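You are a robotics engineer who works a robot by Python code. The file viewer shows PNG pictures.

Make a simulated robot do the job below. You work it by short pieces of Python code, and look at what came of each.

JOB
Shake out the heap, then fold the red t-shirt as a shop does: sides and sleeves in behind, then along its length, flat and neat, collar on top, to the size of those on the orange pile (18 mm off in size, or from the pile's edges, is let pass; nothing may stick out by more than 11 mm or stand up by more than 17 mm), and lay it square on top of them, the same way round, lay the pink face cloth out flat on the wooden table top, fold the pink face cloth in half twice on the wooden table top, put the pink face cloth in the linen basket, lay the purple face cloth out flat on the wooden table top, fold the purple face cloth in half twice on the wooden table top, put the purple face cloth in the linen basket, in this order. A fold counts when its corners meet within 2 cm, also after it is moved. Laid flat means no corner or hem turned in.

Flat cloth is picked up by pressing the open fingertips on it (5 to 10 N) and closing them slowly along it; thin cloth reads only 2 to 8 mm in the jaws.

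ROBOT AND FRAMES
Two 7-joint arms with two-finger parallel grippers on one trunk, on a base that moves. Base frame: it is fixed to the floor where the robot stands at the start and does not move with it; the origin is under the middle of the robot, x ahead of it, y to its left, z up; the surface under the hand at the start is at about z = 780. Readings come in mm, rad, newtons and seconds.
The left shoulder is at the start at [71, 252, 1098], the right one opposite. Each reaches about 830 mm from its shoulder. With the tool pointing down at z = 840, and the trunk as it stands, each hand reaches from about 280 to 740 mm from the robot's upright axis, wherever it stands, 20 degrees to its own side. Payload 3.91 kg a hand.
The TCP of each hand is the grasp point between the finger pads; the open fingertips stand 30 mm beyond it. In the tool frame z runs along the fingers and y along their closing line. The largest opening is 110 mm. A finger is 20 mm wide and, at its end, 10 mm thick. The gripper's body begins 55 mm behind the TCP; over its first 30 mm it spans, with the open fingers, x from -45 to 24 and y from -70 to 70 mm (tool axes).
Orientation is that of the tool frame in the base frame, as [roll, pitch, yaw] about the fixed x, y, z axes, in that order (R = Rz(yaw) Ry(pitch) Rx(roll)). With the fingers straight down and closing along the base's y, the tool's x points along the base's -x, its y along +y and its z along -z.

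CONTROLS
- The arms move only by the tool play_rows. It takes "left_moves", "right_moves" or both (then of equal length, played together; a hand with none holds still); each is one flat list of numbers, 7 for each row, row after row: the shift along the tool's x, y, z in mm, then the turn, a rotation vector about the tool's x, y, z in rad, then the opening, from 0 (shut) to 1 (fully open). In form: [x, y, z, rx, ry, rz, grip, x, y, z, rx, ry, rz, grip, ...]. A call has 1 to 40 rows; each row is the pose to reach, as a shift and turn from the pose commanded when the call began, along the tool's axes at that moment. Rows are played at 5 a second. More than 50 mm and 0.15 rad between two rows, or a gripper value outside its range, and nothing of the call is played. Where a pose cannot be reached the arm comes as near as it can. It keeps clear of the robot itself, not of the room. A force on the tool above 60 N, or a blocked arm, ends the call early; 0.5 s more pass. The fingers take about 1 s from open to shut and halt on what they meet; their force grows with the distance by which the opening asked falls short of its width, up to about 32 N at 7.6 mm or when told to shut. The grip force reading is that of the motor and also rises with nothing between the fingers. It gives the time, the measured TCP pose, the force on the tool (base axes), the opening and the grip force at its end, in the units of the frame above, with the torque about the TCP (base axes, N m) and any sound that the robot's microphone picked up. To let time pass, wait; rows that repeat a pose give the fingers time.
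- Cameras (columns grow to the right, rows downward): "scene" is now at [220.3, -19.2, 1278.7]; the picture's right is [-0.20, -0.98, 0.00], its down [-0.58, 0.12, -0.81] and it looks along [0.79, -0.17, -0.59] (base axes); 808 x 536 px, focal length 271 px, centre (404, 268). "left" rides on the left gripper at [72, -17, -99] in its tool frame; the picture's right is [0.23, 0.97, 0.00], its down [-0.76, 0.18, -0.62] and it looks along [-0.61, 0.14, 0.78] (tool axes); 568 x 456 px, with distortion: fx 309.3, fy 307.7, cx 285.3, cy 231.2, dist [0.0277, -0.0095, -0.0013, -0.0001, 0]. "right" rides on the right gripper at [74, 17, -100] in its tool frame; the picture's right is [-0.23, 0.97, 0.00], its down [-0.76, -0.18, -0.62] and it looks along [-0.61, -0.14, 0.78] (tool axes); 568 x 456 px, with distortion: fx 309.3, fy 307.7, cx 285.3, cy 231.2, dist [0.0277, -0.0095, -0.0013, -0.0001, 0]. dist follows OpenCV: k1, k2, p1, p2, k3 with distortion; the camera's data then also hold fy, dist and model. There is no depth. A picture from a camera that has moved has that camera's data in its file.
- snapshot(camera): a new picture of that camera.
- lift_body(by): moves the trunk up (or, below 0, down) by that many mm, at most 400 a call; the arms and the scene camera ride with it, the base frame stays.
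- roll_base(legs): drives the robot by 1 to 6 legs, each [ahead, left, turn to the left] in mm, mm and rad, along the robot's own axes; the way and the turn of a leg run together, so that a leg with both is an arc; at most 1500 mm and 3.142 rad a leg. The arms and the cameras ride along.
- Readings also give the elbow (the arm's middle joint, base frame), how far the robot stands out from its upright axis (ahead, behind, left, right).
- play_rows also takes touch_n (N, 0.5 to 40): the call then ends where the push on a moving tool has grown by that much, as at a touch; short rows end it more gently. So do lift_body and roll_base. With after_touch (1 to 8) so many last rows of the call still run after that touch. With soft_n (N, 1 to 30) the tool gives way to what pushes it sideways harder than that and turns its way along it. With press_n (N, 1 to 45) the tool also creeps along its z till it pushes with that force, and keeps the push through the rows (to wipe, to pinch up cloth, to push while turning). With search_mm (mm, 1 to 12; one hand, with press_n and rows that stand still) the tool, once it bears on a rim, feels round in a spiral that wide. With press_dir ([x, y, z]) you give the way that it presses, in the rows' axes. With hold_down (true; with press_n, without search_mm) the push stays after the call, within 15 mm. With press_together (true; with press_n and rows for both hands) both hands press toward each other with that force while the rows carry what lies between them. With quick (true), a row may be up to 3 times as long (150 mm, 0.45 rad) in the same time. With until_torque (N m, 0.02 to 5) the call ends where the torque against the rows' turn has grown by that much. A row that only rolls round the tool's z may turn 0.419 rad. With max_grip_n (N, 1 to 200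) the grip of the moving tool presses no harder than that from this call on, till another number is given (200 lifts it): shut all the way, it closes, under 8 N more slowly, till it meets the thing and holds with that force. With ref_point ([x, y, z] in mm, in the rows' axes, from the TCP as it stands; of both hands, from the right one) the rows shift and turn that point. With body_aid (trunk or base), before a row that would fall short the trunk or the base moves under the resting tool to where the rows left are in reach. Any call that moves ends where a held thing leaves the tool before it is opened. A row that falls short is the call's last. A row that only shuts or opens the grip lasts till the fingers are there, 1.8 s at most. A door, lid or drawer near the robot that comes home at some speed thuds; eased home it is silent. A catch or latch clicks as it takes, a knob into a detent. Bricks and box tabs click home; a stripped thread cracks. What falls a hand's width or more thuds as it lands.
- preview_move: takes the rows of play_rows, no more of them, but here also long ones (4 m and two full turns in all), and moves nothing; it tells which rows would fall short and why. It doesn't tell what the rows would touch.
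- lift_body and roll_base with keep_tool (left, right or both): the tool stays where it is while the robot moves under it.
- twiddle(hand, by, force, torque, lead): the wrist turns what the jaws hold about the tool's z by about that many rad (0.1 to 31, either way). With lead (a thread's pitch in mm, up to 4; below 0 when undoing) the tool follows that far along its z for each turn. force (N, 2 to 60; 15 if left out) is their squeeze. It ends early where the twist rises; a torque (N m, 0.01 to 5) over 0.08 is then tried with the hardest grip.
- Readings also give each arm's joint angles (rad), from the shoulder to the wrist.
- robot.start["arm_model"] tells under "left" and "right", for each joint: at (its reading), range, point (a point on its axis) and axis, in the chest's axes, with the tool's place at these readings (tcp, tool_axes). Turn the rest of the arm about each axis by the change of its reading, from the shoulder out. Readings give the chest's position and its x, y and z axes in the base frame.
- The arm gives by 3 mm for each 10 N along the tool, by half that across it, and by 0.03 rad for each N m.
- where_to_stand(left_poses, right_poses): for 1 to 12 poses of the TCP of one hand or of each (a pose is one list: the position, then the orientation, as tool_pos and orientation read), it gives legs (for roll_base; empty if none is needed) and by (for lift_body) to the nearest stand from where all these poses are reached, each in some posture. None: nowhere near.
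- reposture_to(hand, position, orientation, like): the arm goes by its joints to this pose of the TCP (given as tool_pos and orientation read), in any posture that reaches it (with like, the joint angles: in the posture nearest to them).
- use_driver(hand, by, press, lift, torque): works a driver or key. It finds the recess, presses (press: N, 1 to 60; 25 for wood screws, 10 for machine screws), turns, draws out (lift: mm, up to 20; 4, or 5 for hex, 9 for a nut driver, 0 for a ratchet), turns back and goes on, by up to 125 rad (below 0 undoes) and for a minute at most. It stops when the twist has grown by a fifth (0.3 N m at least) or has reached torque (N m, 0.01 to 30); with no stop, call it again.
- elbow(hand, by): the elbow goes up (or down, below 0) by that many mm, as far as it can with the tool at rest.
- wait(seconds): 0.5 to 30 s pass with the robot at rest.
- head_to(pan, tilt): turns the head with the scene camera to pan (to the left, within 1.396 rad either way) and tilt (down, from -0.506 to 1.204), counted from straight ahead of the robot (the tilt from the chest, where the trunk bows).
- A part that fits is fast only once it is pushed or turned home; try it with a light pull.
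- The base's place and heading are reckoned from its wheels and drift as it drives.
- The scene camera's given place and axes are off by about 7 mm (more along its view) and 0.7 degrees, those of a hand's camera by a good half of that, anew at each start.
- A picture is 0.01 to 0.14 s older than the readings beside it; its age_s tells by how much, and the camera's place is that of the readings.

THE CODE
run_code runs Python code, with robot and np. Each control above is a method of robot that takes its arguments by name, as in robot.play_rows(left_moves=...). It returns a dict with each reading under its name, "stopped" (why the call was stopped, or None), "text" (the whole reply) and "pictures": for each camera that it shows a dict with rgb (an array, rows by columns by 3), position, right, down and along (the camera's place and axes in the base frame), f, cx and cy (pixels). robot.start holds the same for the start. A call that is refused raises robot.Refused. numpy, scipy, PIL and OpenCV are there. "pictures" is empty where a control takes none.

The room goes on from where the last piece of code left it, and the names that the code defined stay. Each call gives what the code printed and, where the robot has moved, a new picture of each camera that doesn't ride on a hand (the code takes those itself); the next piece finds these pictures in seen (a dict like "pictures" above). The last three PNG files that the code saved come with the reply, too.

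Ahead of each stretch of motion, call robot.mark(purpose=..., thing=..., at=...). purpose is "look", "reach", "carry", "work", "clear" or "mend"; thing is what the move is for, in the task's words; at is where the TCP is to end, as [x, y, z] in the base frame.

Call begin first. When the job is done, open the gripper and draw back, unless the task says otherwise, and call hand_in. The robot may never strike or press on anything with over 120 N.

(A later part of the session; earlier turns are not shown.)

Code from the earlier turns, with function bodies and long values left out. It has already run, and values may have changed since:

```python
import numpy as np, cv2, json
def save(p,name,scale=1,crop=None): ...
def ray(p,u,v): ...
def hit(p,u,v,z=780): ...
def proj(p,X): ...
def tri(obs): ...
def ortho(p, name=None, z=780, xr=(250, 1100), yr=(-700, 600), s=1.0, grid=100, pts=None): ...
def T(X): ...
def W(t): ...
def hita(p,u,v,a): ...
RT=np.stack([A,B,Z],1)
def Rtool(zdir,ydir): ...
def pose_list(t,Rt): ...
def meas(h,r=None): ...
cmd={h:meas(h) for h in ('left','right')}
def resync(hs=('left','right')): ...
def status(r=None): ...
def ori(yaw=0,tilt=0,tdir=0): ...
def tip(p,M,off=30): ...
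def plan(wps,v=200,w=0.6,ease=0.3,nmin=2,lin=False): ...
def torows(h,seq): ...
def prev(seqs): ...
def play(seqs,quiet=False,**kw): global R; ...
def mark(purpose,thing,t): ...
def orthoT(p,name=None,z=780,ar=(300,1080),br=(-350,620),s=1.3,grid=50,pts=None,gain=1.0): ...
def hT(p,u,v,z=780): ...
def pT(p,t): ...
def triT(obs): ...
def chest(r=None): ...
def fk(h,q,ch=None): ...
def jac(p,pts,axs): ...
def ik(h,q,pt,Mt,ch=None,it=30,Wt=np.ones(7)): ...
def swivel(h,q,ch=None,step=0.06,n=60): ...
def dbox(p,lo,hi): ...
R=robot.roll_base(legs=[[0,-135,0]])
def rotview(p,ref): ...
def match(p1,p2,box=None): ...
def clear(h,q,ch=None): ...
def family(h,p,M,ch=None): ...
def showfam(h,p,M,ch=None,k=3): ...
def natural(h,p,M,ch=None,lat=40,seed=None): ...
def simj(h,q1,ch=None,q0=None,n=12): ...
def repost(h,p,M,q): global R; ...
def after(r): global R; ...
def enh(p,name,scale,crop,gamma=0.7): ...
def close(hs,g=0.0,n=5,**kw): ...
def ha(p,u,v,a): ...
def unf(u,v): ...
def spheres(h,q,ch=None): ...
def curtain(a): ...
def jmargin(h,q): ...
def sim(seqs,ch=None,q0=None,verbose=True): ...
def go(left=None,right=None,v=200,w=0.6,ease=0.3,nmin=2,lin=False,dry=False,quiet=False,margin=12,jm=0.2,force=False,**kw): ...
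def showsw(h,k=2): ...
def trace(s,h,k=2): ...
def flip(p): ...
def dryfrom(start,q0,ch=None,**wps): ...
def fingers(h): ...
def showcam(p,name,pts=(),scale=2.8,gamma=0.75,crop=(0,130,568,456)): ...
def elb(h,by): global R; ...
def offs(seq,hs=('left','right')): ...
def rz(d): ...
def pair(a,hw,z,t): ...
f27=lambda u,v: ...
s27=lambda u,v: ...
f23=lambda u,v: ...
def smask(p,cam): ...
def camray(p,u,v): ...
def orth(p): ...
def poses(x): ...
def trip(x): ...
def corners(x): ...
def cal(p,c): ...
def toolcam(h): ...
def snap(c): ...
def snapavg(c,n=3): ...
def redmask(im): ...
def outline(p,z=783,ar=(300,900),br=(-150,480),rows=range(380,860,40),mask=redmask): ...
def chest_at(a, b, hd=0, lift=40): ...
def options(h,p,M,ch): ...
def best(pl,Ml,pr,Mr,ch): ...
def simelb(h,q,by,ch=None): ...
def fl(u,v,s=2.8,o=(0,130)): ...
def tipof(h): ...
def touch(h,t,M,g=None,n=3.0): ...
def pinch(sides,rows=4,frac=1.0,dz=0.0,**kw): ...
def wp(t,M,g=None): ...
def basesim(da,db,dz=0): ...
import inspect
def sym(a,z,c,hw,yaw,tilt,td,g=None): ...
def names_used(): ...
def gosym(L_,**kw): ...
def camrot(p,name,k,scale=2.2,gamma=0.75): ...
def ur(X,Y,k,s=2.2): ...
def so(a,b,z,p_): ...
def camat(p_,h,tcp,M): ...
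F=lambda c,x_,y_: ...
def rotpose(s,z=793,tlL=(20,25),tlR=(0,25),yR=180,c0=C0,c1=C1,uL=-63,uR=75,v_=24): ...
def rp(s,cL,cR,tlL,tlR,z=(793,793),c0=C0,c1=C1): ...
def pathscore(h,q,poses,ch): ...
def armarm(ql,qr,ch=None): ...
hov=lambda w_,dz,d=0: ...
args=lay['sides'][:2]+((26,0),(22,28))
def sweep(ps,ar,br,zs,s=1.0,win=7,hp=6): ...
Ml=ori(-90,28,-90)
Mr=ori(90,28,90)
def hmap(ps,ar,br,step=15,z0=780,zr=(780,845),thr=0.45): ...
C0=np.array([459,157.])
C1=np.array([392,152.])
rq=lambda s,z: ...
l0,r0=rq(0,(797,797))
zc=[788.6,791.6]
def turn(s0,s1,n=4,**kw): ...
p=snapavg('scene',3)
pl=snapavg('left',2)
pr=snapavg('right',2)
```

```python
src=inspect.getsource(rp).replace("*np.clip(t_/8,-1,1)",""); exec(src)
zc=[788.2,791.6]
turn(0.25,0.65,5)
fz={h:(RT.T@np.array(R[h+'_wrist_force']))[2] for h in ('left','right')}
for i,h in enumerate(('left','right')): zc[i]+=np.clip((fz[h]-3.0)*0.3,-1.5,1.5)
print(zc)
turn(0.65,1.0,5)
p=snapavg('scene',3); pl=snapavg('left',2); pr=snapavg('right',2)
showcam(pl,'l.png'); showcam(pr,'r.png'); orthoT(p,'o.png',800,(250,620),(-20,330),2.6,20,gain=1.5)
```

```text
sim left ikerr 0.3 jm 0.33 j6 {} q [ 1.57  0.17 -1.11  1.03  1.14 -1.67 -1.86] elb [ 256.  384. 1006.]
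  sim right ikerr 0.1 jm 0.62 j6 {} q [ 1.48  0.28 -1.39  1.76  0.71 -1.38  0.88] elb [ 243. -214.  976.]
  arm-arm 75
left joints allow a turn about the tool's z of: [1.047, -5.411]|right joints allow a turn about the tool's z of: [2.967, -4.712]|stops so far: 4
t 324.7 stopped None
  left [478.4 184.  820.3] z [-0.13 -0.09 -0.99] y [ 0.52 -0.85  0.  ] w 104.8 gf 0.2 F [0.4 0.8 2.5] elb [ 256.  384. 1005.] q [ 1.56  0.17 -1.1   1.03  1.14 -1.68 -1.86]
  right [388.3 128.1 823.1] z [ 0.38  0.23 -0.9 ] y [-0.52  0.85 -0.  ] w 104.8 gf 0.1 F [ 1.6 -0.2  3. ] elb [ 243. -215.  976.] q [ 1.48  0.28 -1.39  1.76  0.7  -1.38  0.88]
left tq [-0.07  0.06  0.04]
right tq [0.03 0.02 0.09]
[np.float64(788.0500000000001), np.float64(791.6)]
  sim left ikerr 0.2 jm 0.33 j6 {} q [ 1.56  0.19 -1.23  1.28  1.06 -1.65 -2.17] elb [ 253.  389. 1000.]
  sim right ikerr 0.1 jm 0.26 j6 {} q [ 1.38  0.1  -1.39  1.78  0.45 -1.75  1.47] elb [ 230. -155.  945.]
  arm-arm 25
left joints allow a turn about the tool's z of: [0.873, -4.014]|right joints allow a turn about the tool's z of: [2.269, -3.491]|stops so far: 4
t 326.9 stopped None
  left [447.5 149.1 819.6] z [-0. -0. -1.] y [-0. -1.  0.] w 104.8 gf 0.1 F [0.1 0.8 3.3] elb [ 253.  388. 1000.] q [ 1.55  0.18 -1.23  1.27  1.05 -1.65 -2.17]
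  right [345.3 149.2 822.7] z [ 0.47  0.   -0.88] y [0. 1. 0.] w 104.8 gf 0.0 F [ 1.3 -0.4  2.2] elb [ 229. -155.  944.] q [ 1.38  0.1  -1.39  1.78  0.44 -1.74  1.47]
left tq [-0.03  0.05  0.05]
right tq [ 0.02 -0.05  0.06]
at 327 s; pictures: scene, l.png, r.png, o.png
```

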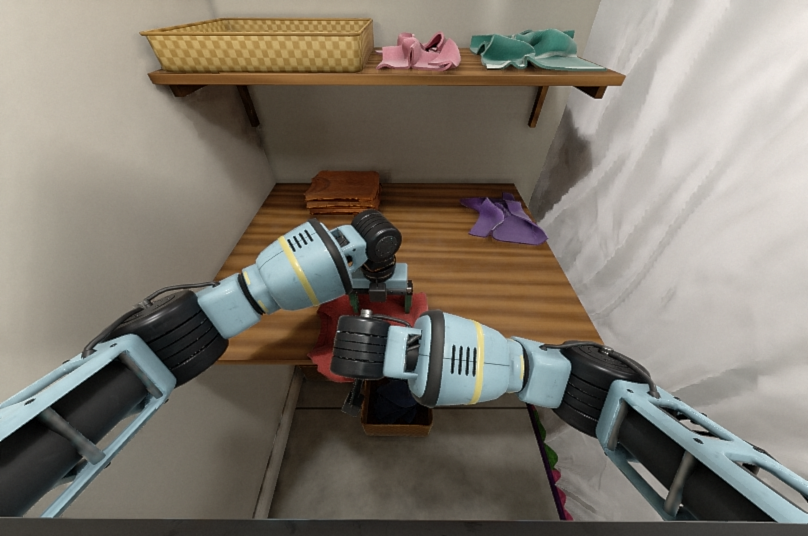

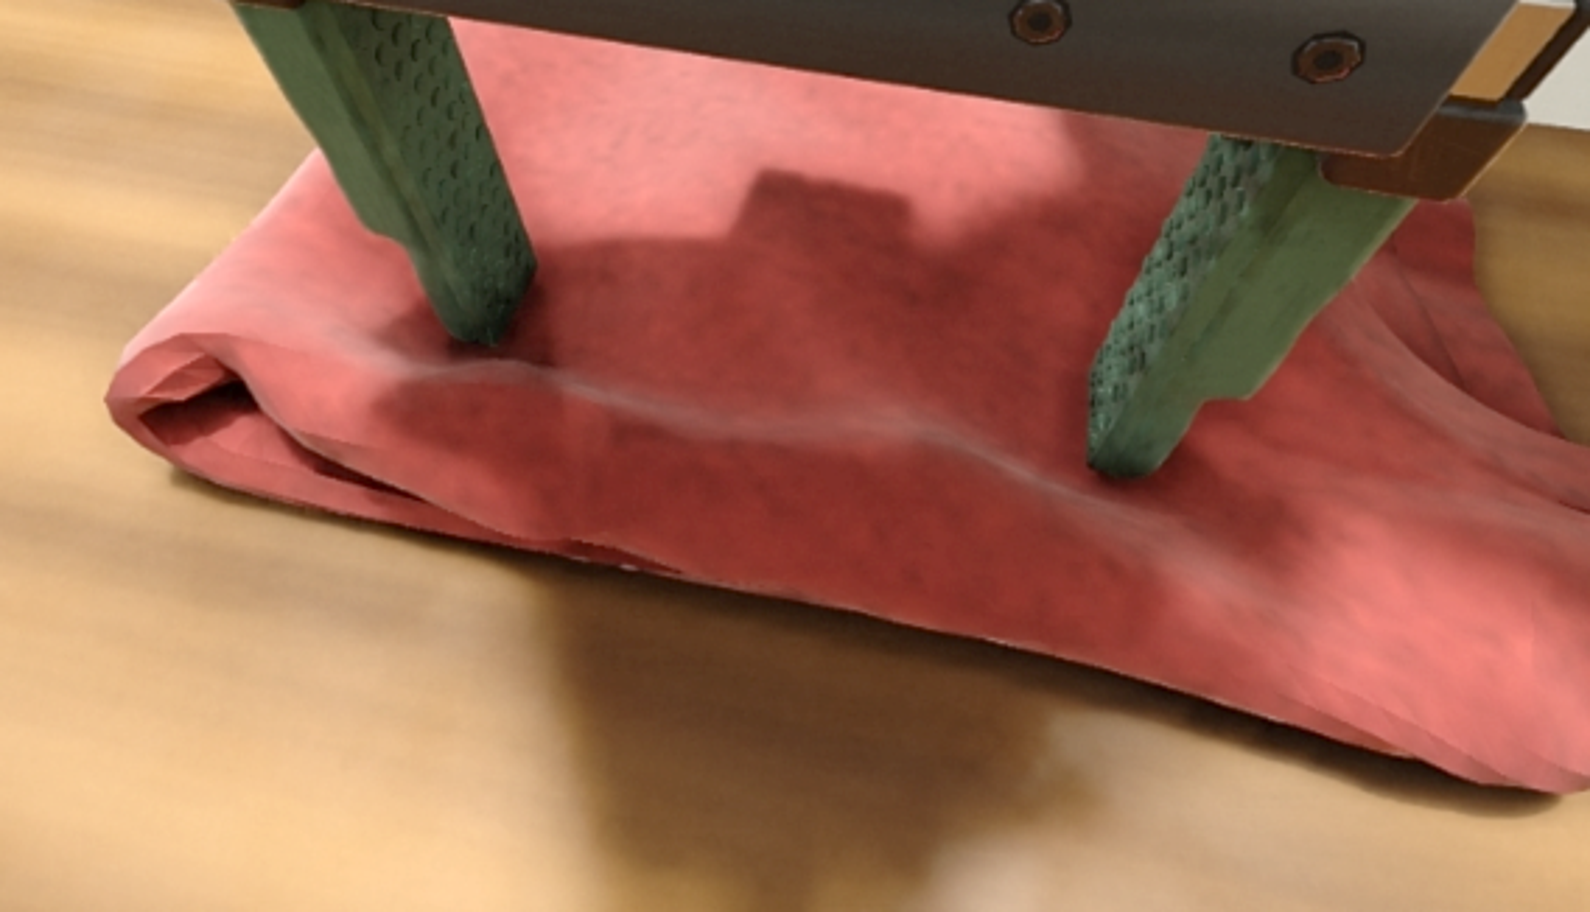

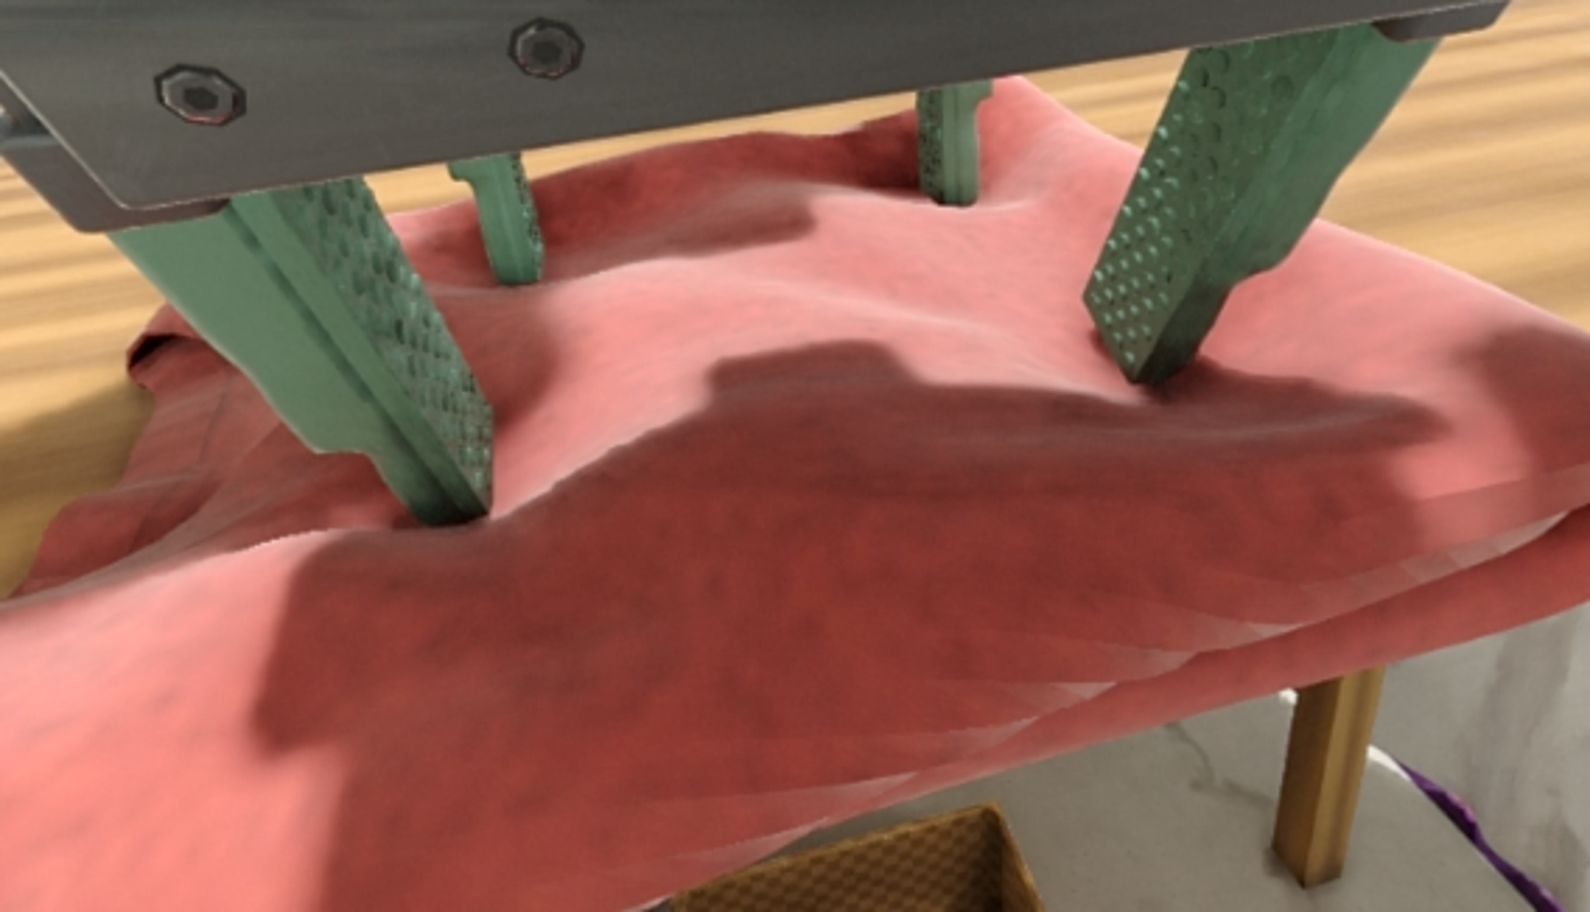

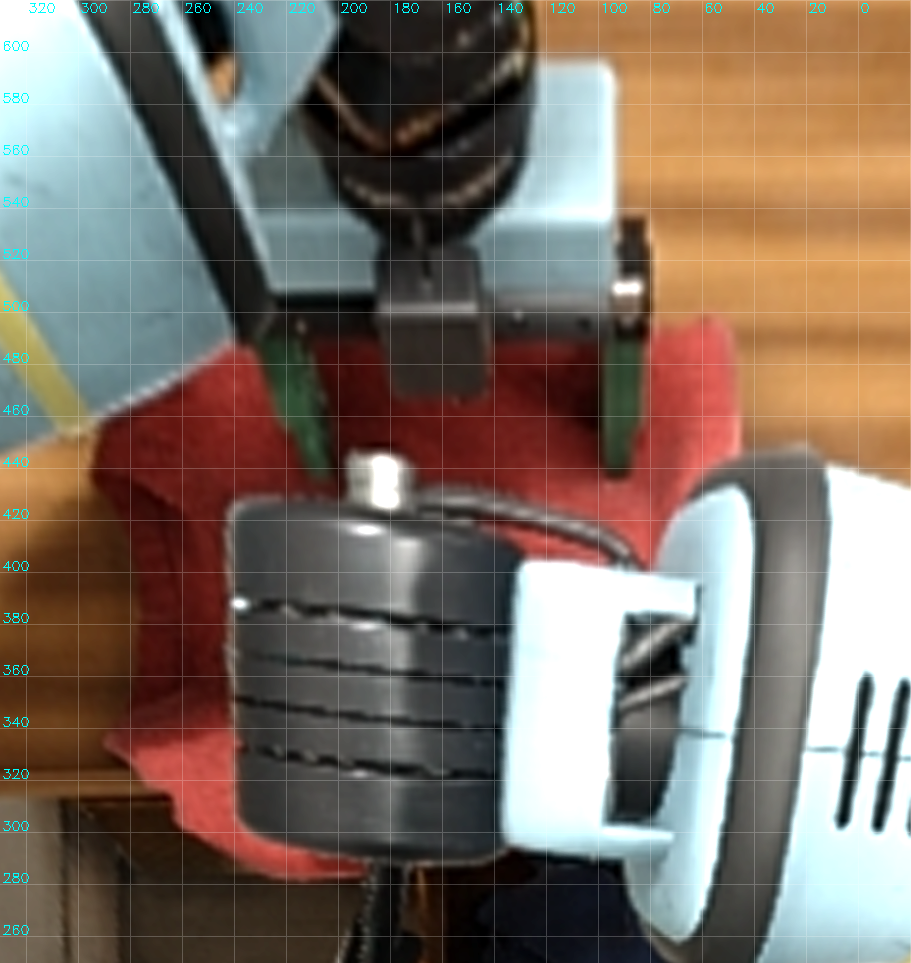

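```python
def hor(az,down,h):
    """fingers level, pointing to azimuth az, dipped by down; closing line upright; camera outward"""
    return ori((-90 if h=='left' else 90)+az,90-down,az)
HL=hor(-6,6,'left'); HR=hor(20,6,'right'); print(HL.round(2),HR.round(2))
q0={h:np.array(R[h+'_joint angles']) for h in ('left','right')}
for xa in (440,480,520):
    Lw=[wp((452,152,835),ori(-178,2,-150),0.75),wp((470,200,905),ori(-135,28,-40),0.65),wp((xa,234,930),HL,0.55)]
    Rw=[wp((358,147,838),ori(2,29,0),0.75),wp((385,90,895),ori(50,50,18),0.65),wp((xa,99,930),HR,0.55)]
    st,q=dryfrom(dict(cmd),q0,left=Lw,right=Rw)
```

```text
[[ 0.1   0.1   0.99]
 [ 0.99 -0.01 -0.1 ]
 [ 0.    0.99 -0.1 ]] [[ 0.34 -0.1   0.93]
 [-0.94 -0.04  0.34]
 [-0.   -0.99 -0.1 ]]
  sim left ikerr 0.3 jm 0.27 j6 {'wall': (-7, 'elbow')} q [ 0.71  0.5  -0.77  2.21 -0.57 -1.   -0.57] elb [ 48. 492. 855.]
  sim right ikerr 0.1 jm 0.17 j6 {} q [ 1.91  0.38 -2.09  2.07 -0.34 -1.44  0.42] elb [ 276. -249. 1091.]
  arm-arm 28
--
  sim left ikerr 0.3 jm 0.27 j6 {'wall': (-2, 'elbow')} q [ 0.78  0.45 -0.73  2.09 -0.51 -0.94 -0.6 ] elb [ 70. 478. 857.]
  sim right ikerr 0.1 jm 0.17 j6 {} q [ 1.91  0.39 -2.06  1.96 -0.33 -1.31  0.43] elb [ 276. -251. 1092.]
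  arm-arm 28
--
  sim left ikerr 0.3 jm 0.27 j6 {'wall': (1, 'elbow')} q [ 0.85  0.4  -0.7   1.95 -0.46 -0.87 -0.63] elb [ 92. 463. 861.]
  sim right ikerr 0.1 jm 0.17 j6 {} q [ 1.91  0.38 -2.02  1.83 -0.32 -1.18  0.44] elb [ 276. -249. 1092.]
  arm-arm 28
--
at 327 s; pictures: none, as the robot has not moved
```

```python
def score1(h,wps,q,ch=None,start=None):
    old=dict(cmd)
    if start: cmd.update(start)
    try: s_=plan({h:wps})
    finally: cmd.update(old)
    return pathscore(h,np.array(q),s_[h],ch)
out=[]
for am in (480,530,570):
  for bm in (150,185):
    for yw,tl_,td in ((-135,28,-40),(-135,35,0),(-120,40,-10),(-150,30,10)):
      for xa in (520,580):
        Lw=[wp((452,150,835),ori(-178,2,-100),0.75),wp((am,bm,895),ori(yw,tl_,td),0.65),wp((xa,225,925),HL,0.55)]
        sc=score1('left',Lw,q0['left']); out.append((round(sc[0]),round(sc[1]),round(sc[2],2),am,bm,yw,tl_,td,xa))
out.sort(reverse=True); print(*out[:6],sep='\n')
out=[]
for b1 in (148,135):
  for tl0 in (28,24):
    for am,bm in ((385,90),(400,70),(420,100)):
      for yw,tl_,td in ((50,50,18),(45,42,30),(40,35,35)):
        Rw=[wp((360,b1,838),ori(6,tl0,12),0.75),wp((am,bm,885),ori(yw,tl_,td),0.65),wp((560,90,925),HR,0.55)]
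        sc=score1('right',Rw,q0['right']); out.append((round(sc[0]),round(sc[1]),round(sc[2],2),b1,tl0,am,bm,yw,tl_,td))
out.sort(reverse=True); print(*out[:6],sep='\n')
```

```text
(29, 56, 0.29, 570, 150, -120, 40, -10, 580)
(29, 53, 0.29, 530, 150, -120, 40, -10, 580)
(29, 52, 0.29, 570, 185, -120, 40, -10, 580)
(29, 45, 0.29, 530, 185, -120, 40, -10, 580)
(29, 44, 0.29, 480, 150, -120, 40, -10, 580)
(29, 38, 0.29, 570, 185, -120, 40, -10, 520)
(21, 87, 0.26, 148, 28, 385, 90, 45, 42, 30)
(21, 87, 0.26, 148, 28, 385, 90, 40, 35, 35)
(21, 87, 0.26, 135, 28, 385, 90, 45, 42, 30)
(21, 87, 0.26, 135, 28, 385, 90, 40, 35, 35)
(21, 87, 0.25, 148, 28, 420, 100, 50, 50, 18)
(21, 87, 0.25, 148, 28, 420, 100, 45, 42, 30)
at 327 s; pictures: none, as the robot has not moved
```

```python
mark('reach','red t-shirt',(250,226,790))
Lw=[wp((452,150,835),ori(-178,2,-100),0.75),wp((530,170,895),ori(-120,40,-10),0.65),wp((520,222,925),ori(-102,68,-6),0.6),wp((470,230,930),HL,0.55)]
Rw=[wp((360,145,838),ori(6,28,12),0.75),wp((400,90,885),ori(45,42,30),0.65),wp((450,88,920),ori(85,66,22),0.6),wp((470,95,930),HR,0.55)]
go(left=Lw,right=Rw,v=170,w=0.7)
p=snapavg('scene',3); orthoT(p,'o.png',800,(250,620),(-20,330),2.6,20,gain=1.5)
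```

```text
sim left ikerr 0.2 jm 0.29 j6 {'wall': (10, 'elbow')} q [ 0.91  0.57 -0.93  2.11 -0.54 -1.05 -0.4 ] elb [ 96. 511. 887.]
  sim right ikerr 0.3 jm 0.26 j6 {} q [ 1.73  0.47 -1.86  1.99 -0.4  -1.27  0.24] elb [ 255. -275. 1044.]
  arm-arm 31
  sim left ikerr 0.2 jm 0.29 j6 {'wall': (10, 'elbow')} q [ 0.91  0.57 -0.93  2.11 -0.54 -1.05 -0.4 ] elb [ 96. 511. 887.]
  sim right ikerr 0.3 jm 0.26 j6 {} q [ 1.73  0.47 -1.86  1.99 -0.4  -1.27  0.24] elb [ 255. -275. 1044.]
  arm-arm 31
Traceback (most recent call last):
  File "code150", line 4, in <module>
    go(left=Lw,right=Rw,v=170,w=0.7)
    ~~^^^^^^^^^^^^^^^^^^^^^^^^^^^^^^
  File "code30", line 34, in go
    if worst<margin: sim(s); raise RuntimeError('clearance %.0f'%worst)
                             ^^^^^^^^^^^^^^^^^^^^^^^^^^^^^^^^^^^^^^^^^^
RuntimeError: clearance 10
at 327 s; pictures: scene
```

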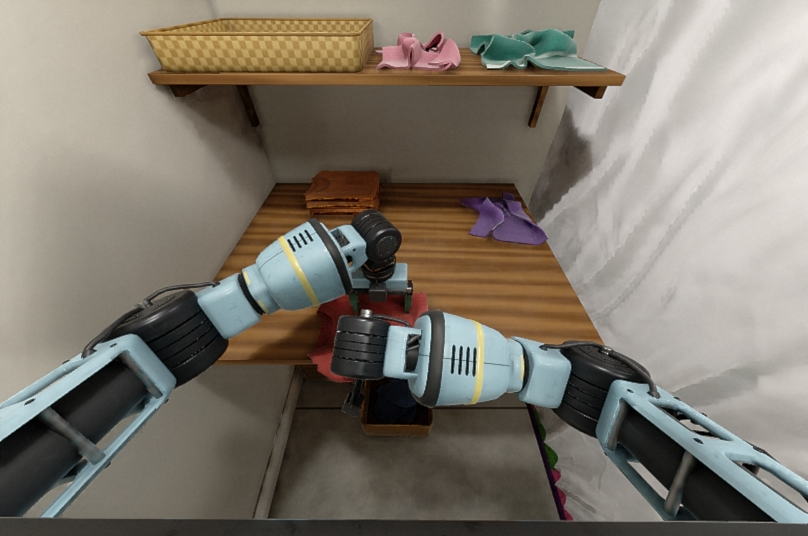

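```python
Lw=[wp((452,150,835),ori(-178,2,-100),0.75),wp((540,165,895),ori(-120,40,-10),0.65),wp((540,228,930),HL,0.55)]
Rw=[wp((360,145,838),ori(6,28,12),0.75),wp((400,90,885),ori(45,42,30),0.65),wp((540,93,930),HR,0.55)]
go(left=Lw,right=Rw,v=170,w=0.7)
p=snapavg('scene',3); orthoT(p,'o.png',800,(250,620),(-20,330),2.6,20,gain=1.5)
q0={h:np.array(R[h+'_joint angles']) for h in ('left','right')}
for x_ in swivel('left',q0['left'],step=0.1,n=8): print(x_[0].round(2),x_[1].round(),round(jmargin('left',x_[0])[0],2))
```

```text
sim left ikerr 0.2 jm 0.29 j6 {'wall': (37, 'elbow')} q [ 1.01  0.47 -0.87  1.88 -0.47 -0.91 -0.44] elb [129. 483. 891.]
  sim right ikerr 0.3 jm 0.26 j6 {} q [ 1.79  0.43 -1.85  1.77 -0.36 -1.07  0.31] elb [ 264. -263. 1059.]
  arm-arm 31
left joints allow a turn about the tool's z of: [3.84, -2.443]|right joints allow a turn about the tool's z of: [4.538, -4.014]|stops so far: 4
t 332.0 stopped None
  left [511.2 231.  933.4] z [ 0.99 -0.1  -0.11] y [ 0.11 -0.01  0.99] w 62.2 gf 0.0 F [ 0.6 -2.3 -1.1] elb [132. 486. 895.] q [ 1.03  0.48 -0.89  1.88 -0.46 -0.92 -0.43]
  right [512.5  82.5 931.5] z [ 0.93  0.34 -0.11] y [-0.1  -0.04 -0.99] w 60.0 gf 0.0 F [ 0.2  0.5 -0.8] elb [ 265. -262. 1061.] q [ 1.8   0.43 -1.87  1.76 -0.36 -1.07  0.32]
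[ 0.77  0.18 -0.48  1.88 -0.39 -0.74 -0.94] [ 78. 397. 836.] 0.58
[ 0.79  0.22 -0.53  1.88 -0.41 -0.76 -0.87] [ 84. 410. 840.] 0.62
[ 0.82  0.26 -0.57  1.88 -0.42 -0.78 -0.81] [ 90. 422. 846.] 0.66
[ 0.84  0.3  -0.62  1.88 -0.43 -0.81 -0.74] [ 97. 435. 852.] 0.7
[ 0.88  0.34 -0.67  1.88 -0.44 -0.83 -0.67] [103. 446. 859.] 0.74
[ 0.91  0.38 -0.72  1.88 -0.45 -0.85 -0.61] [110. 457. 867.] 0.74
[ 0.95  0.41 -0.78  1.88 -0.46 -0.88 -0.55] [117. 468. 876.] 0.74
[ 0.98  0.45 -0.83  1.88 -0.46 -0.9  -0.48] [125. 477. 885.] 0.74
[ 1.07  0.51 -0.95  1.88 -0.46 -0.94 -0.37] [139. 494. 904.] 0.74
[ 1.11  0.54 -1.01  1.88 -0.46 -0.97 -0.31] [146. 501. 915.] 0.74
[ 1.16  0.56 -1.07  1.88 -0.46 -0.99 -0.26] [154. 507. 926.] 0.74
[ 1.21  0.58 -1.13  1.88 -0.45 -1.01 -0.21] [161. 513. 936.] 0.74
[ 1.26  0.6  -1.2   1.88 -0.45 -1.03 -0.16] [168. 517. 948.] 0.74
[ 1.31  0.61 -1.26  1.88 -0.44 -1.05 -0.11] [174. 521. 959.] 0.74
[ 1.36  0.62 -1.33  1.88 -0.44 -1.07 -0.06] [181. 524. 970.] 0.74
[ 1.41  0.63 -1.4   1.88 -0.43 -1.09 -0.01] [188. 527. 982.] 0.74
at 332 s; pictures: scene, o.png
```

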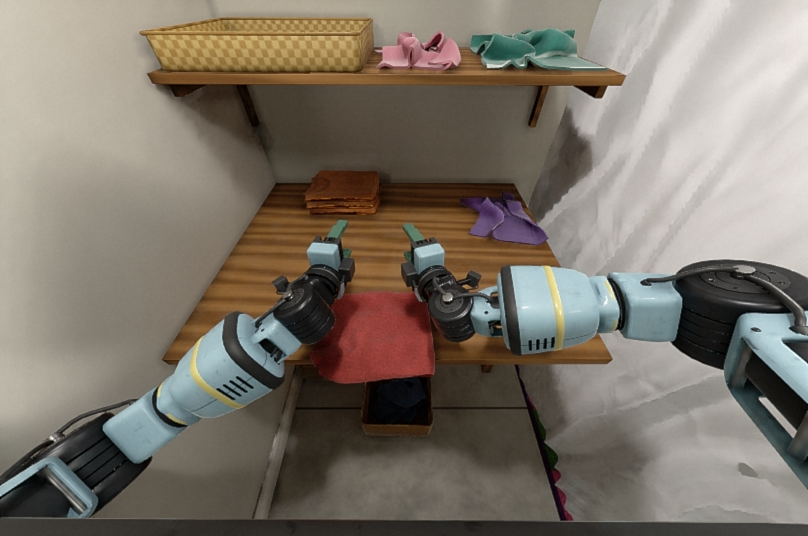

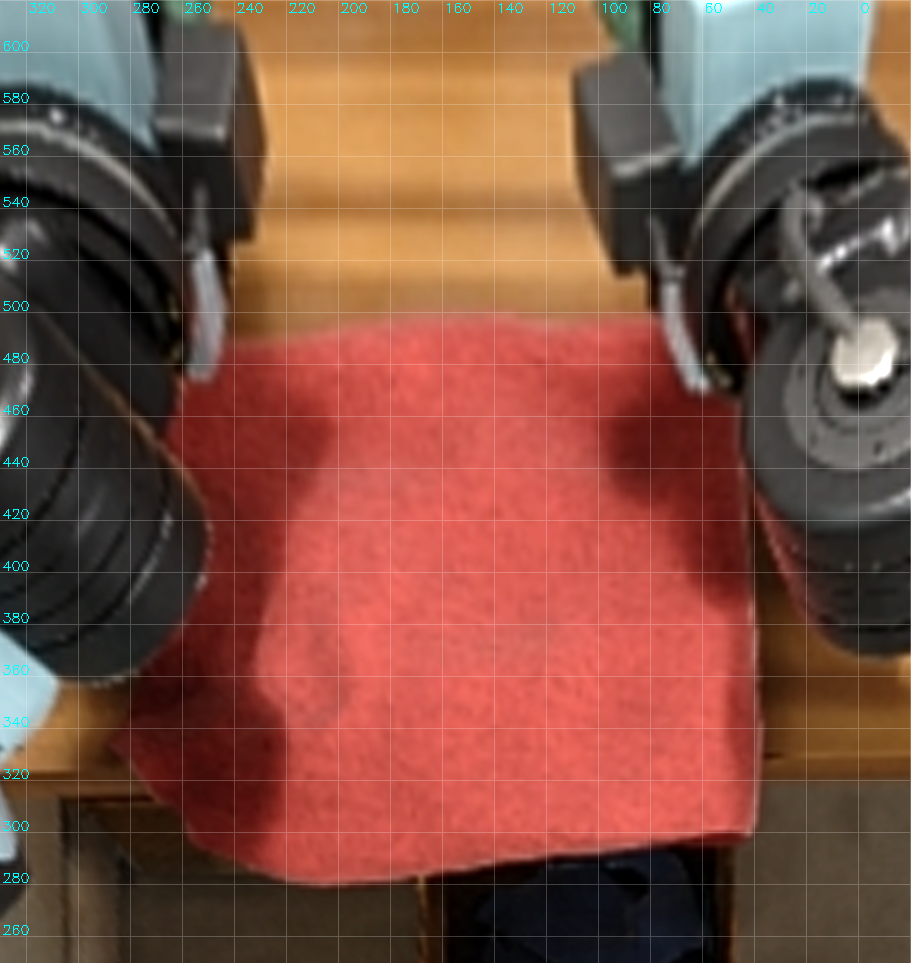

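```python
import inspect
status()
p=snapavg('scene',3); save(p,'s.png',2)
```

```text
t 332.0 stopped None
  left [511.2 231.  933.4] z [ 0.99 -0.1  -0.11] y [ 0.11 -0.01  0.99] w 62.2 gf 0.0 F [ 0.6 -2.3 -1.1] elb [132. 486. 895.] q [ 1.03  0.48 -0.89  1.88 -0.46 -0.92 -0.43]
  right [512.5  82.5 931.5] z [ 0.93  0.34 -0.11] y [-0.1  -0.04 -0.99] w 60.0 gf 0.0 F [ 0.2  0.5 -0.8] elb [ 265. -262. 1061.] q [ 1.8   0.43 -1.87  1.76 -0.36 -1.07  0.32]
at 332 s; pictures: s.png
```

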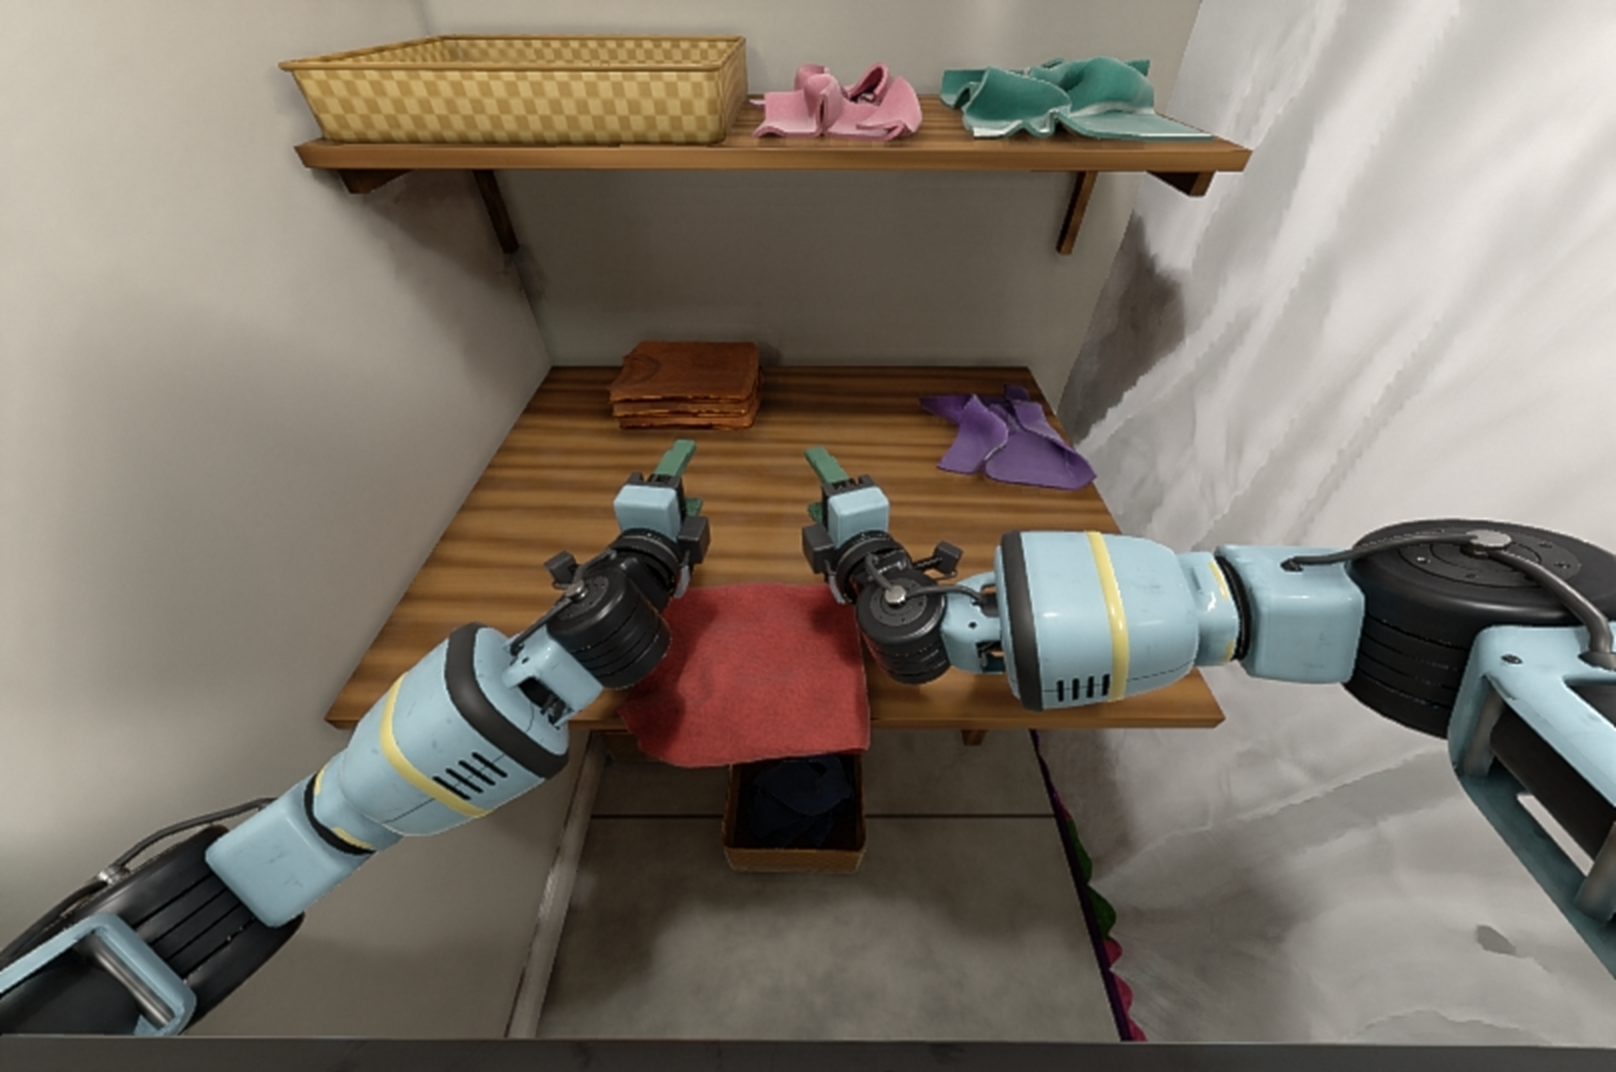

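```python
print(R['robot x, y, heading'],T(list(R['robot x, y, heading'][:2])+[0]),R['stands out'],chest())
```

```text
[-72.4, 128.0, -0.317] [-110.03   97.57    0.  ] [660.0, 290.0, 460.0, 430.0] (array([ -61.11,   98.28, 1151.1 ]), array([[ 0.9 , -0.01,  0.44],
       [ 0.01,  1.  ,  0.01],
       [-0.44,  0.  ,  0.9 ]]))
at 332 s; pictures: none, as the robot has not moved
```

```python
mark('reach','red t-shirt',(222,160,930))
after(robot.roll_base(legs=[[-290,0,0]]))
print([l for l in R['text'].split('\n') if not any(l.startswith(k) for k in ('time_s','left_','right_','trunk travel','robot x','chest','head pan'))])
p=snapavg('scene',3); save(p,'s.png',2)
pl=snapavg('left',3); pr=snapavg('right',3); camrot(pl,'l.png',1); camrot(pr,'r.png',-1)
```

```text
t 338.3 stopped stopped in leg 1: the robot was blocked (the scanner: something stands in the base's way); the commanded pose is now the measured one
  left [257.1 229.7 933.1] z [ 0.99 -0.1  -0.11] y [ 0.11 -0.01  0.99] w 62.2 gf 0.0 F [ 0.5 -2.4 -0.8] elb [-122.  484.  895.] q [ 1.03  0.48 -0.89  1.88 -0.46 -0.92 -0.43]
  right [259.   81.2 931.5] z [ 0.93  0.34 -0.11] y [-0.1  -0.04 -0.99] w 60.0 gf 0.2 F [ 0.1  0.3 -0.7] elb [  13. -264. 1061.] q [ 1.79  0.43 -1.87  1.76 -0.36 -1.07  0.32]
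base [-357.12   94.81] 0.016 [660.0, 290.0, 460.0, 430.0] chest [-314.62   95.44 1151.1 ] [ 0.9   0.01 -0.44] [-405.0, 109.0]
['stands out: [660.0, 290.0, 460.0, 430.0]', 'stops so far: 5', "stopped in leg 1: the robot was blocked (the scanner: something stands in the base's way); the commanded pose is now the measured one"]
at 338 s; pictures: scene, s.png, l.png, r.png
```

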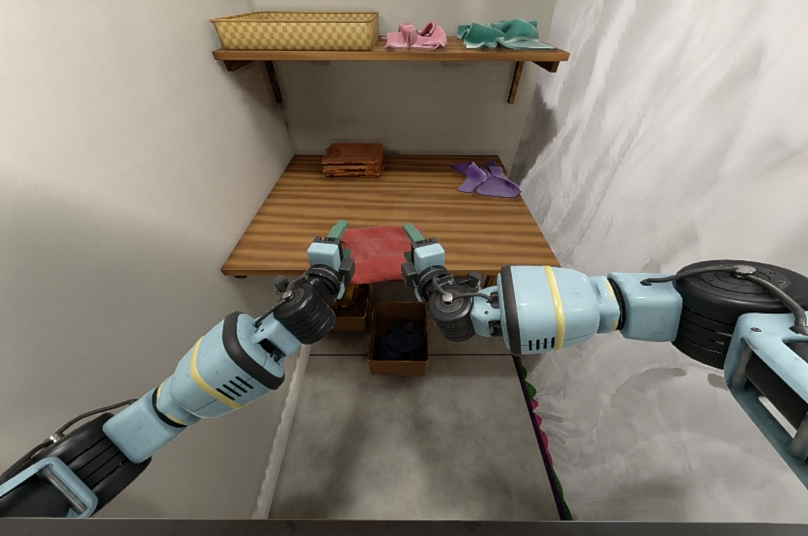

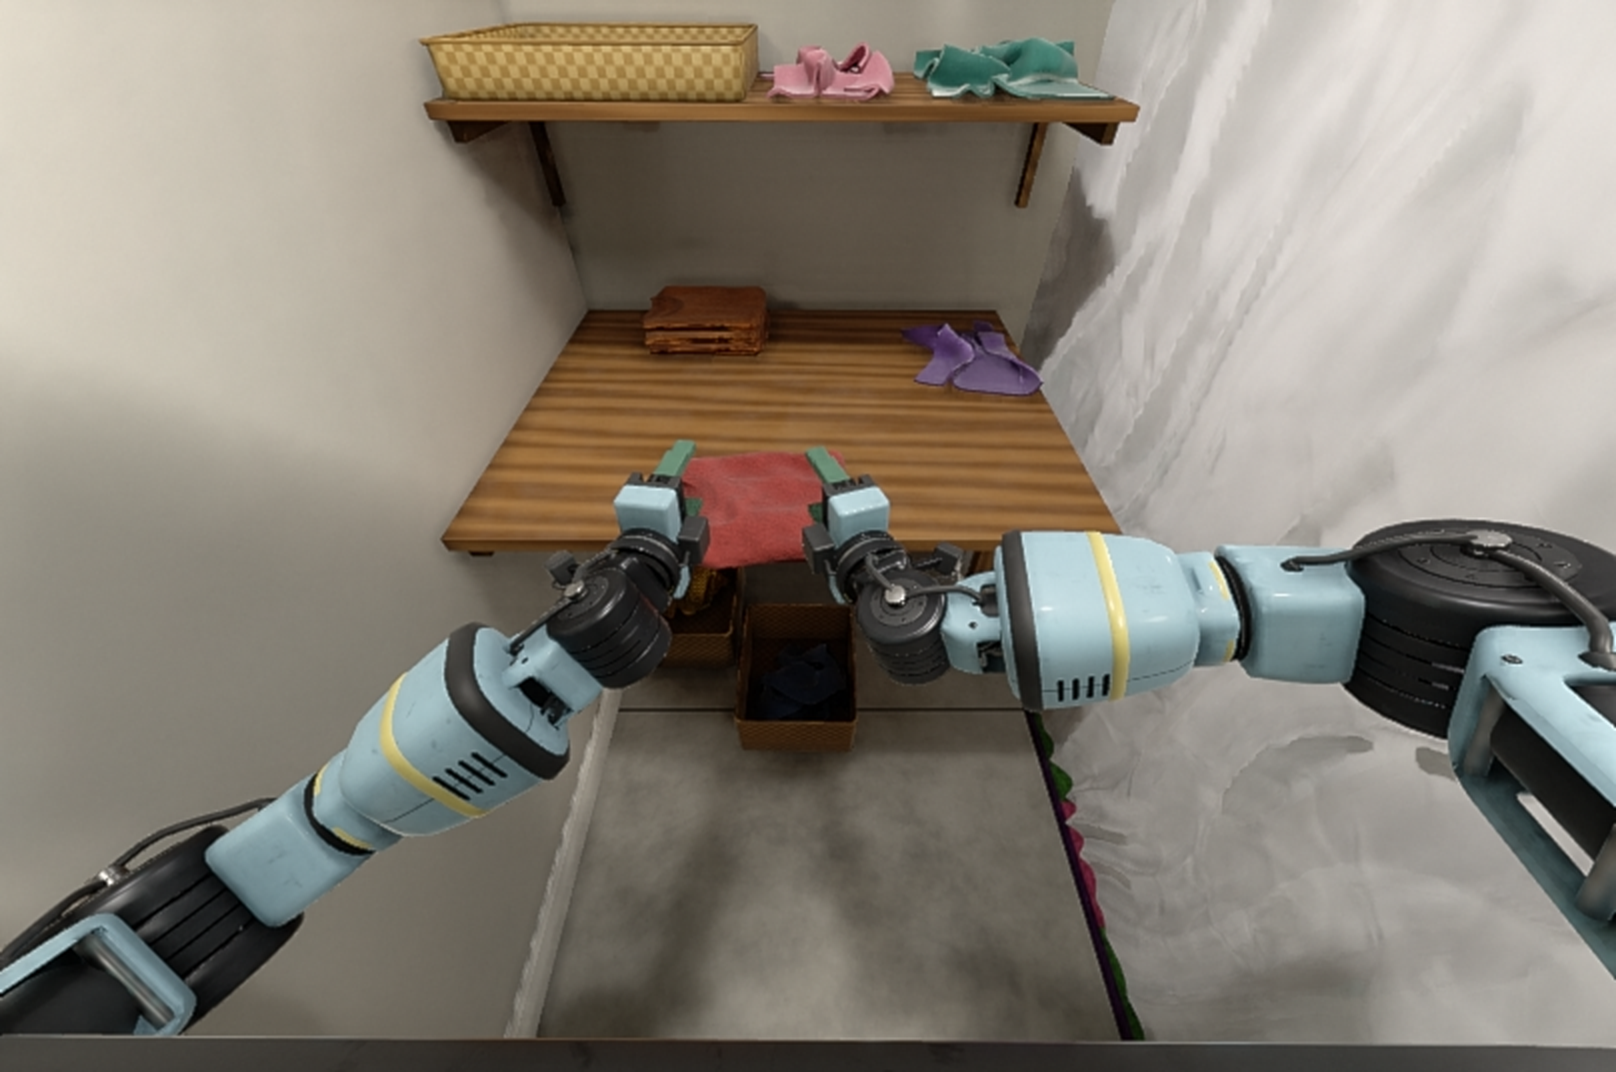

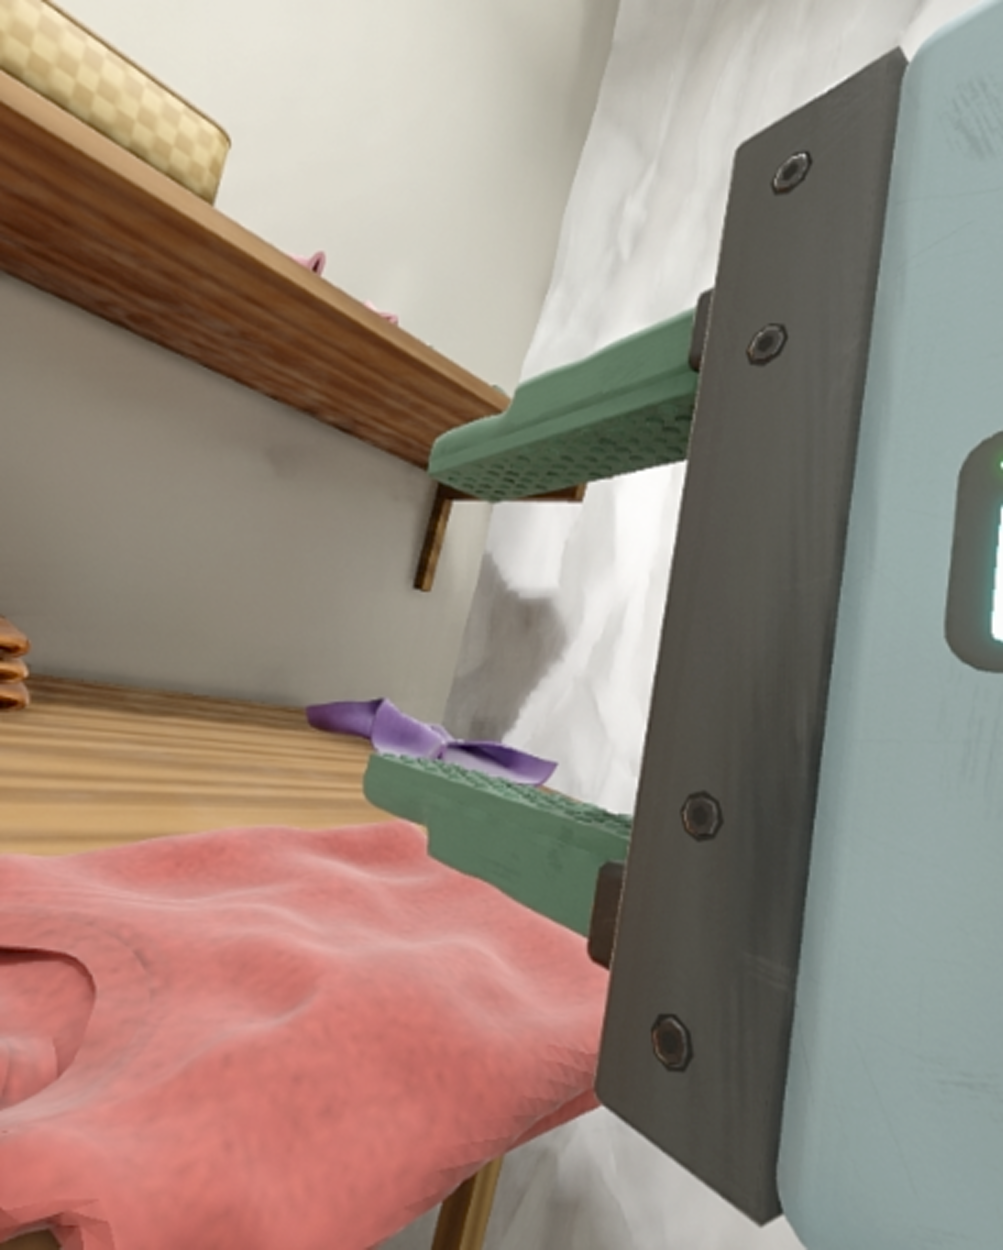

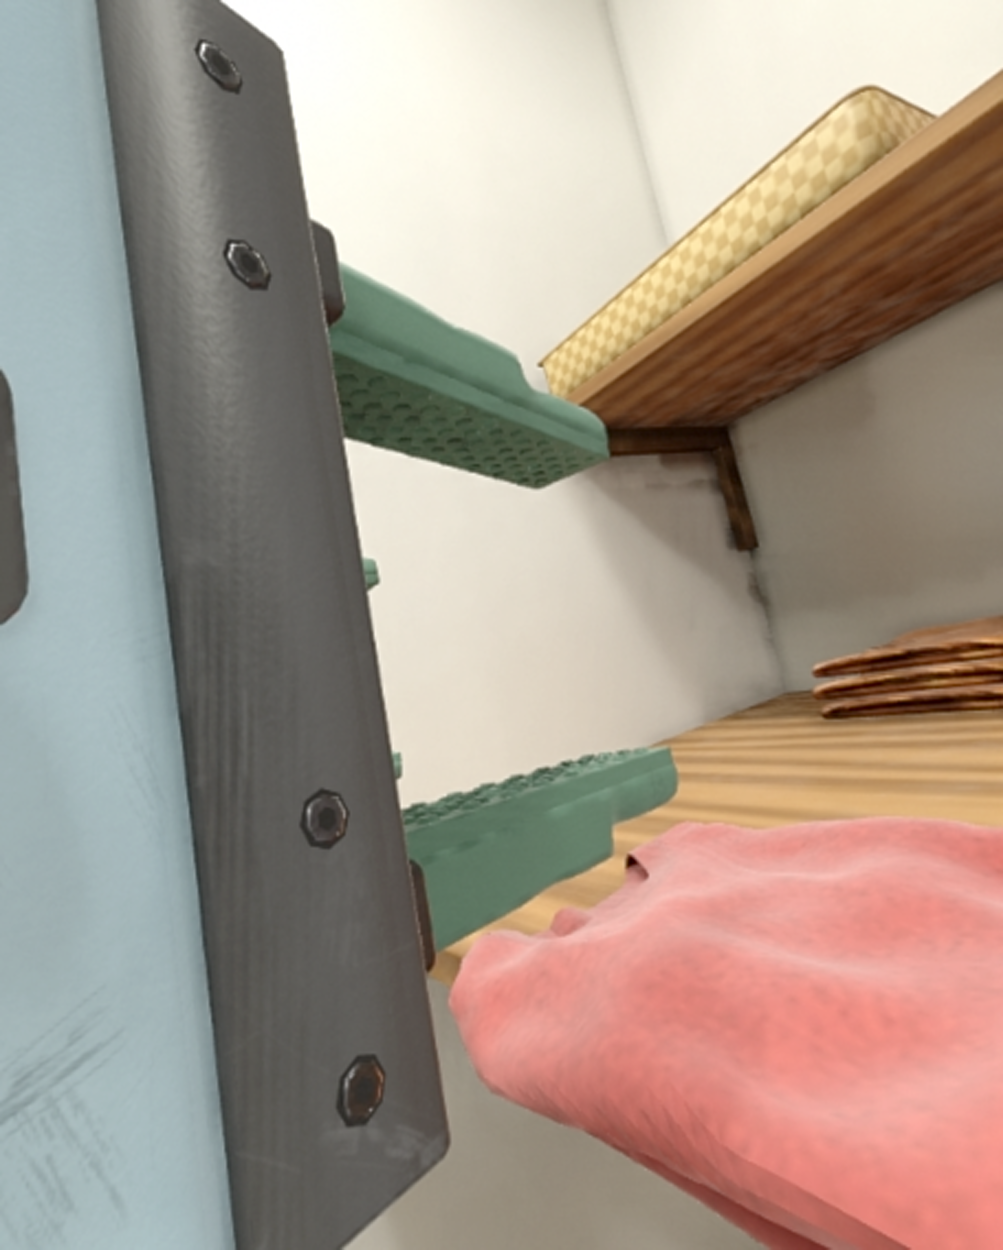

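```python
orthoT(p,'o.png',z=780,s=1.2,pts=[(340,597),(340,-330),(1058,597),(1058,-330)])
for nm,t in dict(fl=(340,597,780),fr=(340,-330,780),bl=(1058,597,780),br=(1058,-330,780)).items(): print(nm,2*np.array(pT(p,t)))
HL=hor(-6,0,'left'); HR=hor(18,0,'right')
go(left=[wp((250,232,925),HL,0.75)],right=[wp((250,70,925),HR,0.75)],dry=True);
```

```text
fl [441.2  530.81]
fr [1129.26  542.4 ]
bl [595.45 305.97]
br [1004.15  311.31]
  sim left ikerr 0.0 jm 0.66 j4 {'wall': (28, 'elbow')} q [ 0.89  0.51 -0.87  1.96 -0.7  -0.87 -0.31] elb [-160.  492.  876.]
  sim right ikerr 0.0 jm 0.67 j3 {} q [ 1.72  0.49 -1.89  1.87 -0.55 -1.23  0.36] elb [  -0. -282. 1040.]
  arm-arm 108
3 rows: every row is in reach
at 338 s; pictures: scene, o.png
```

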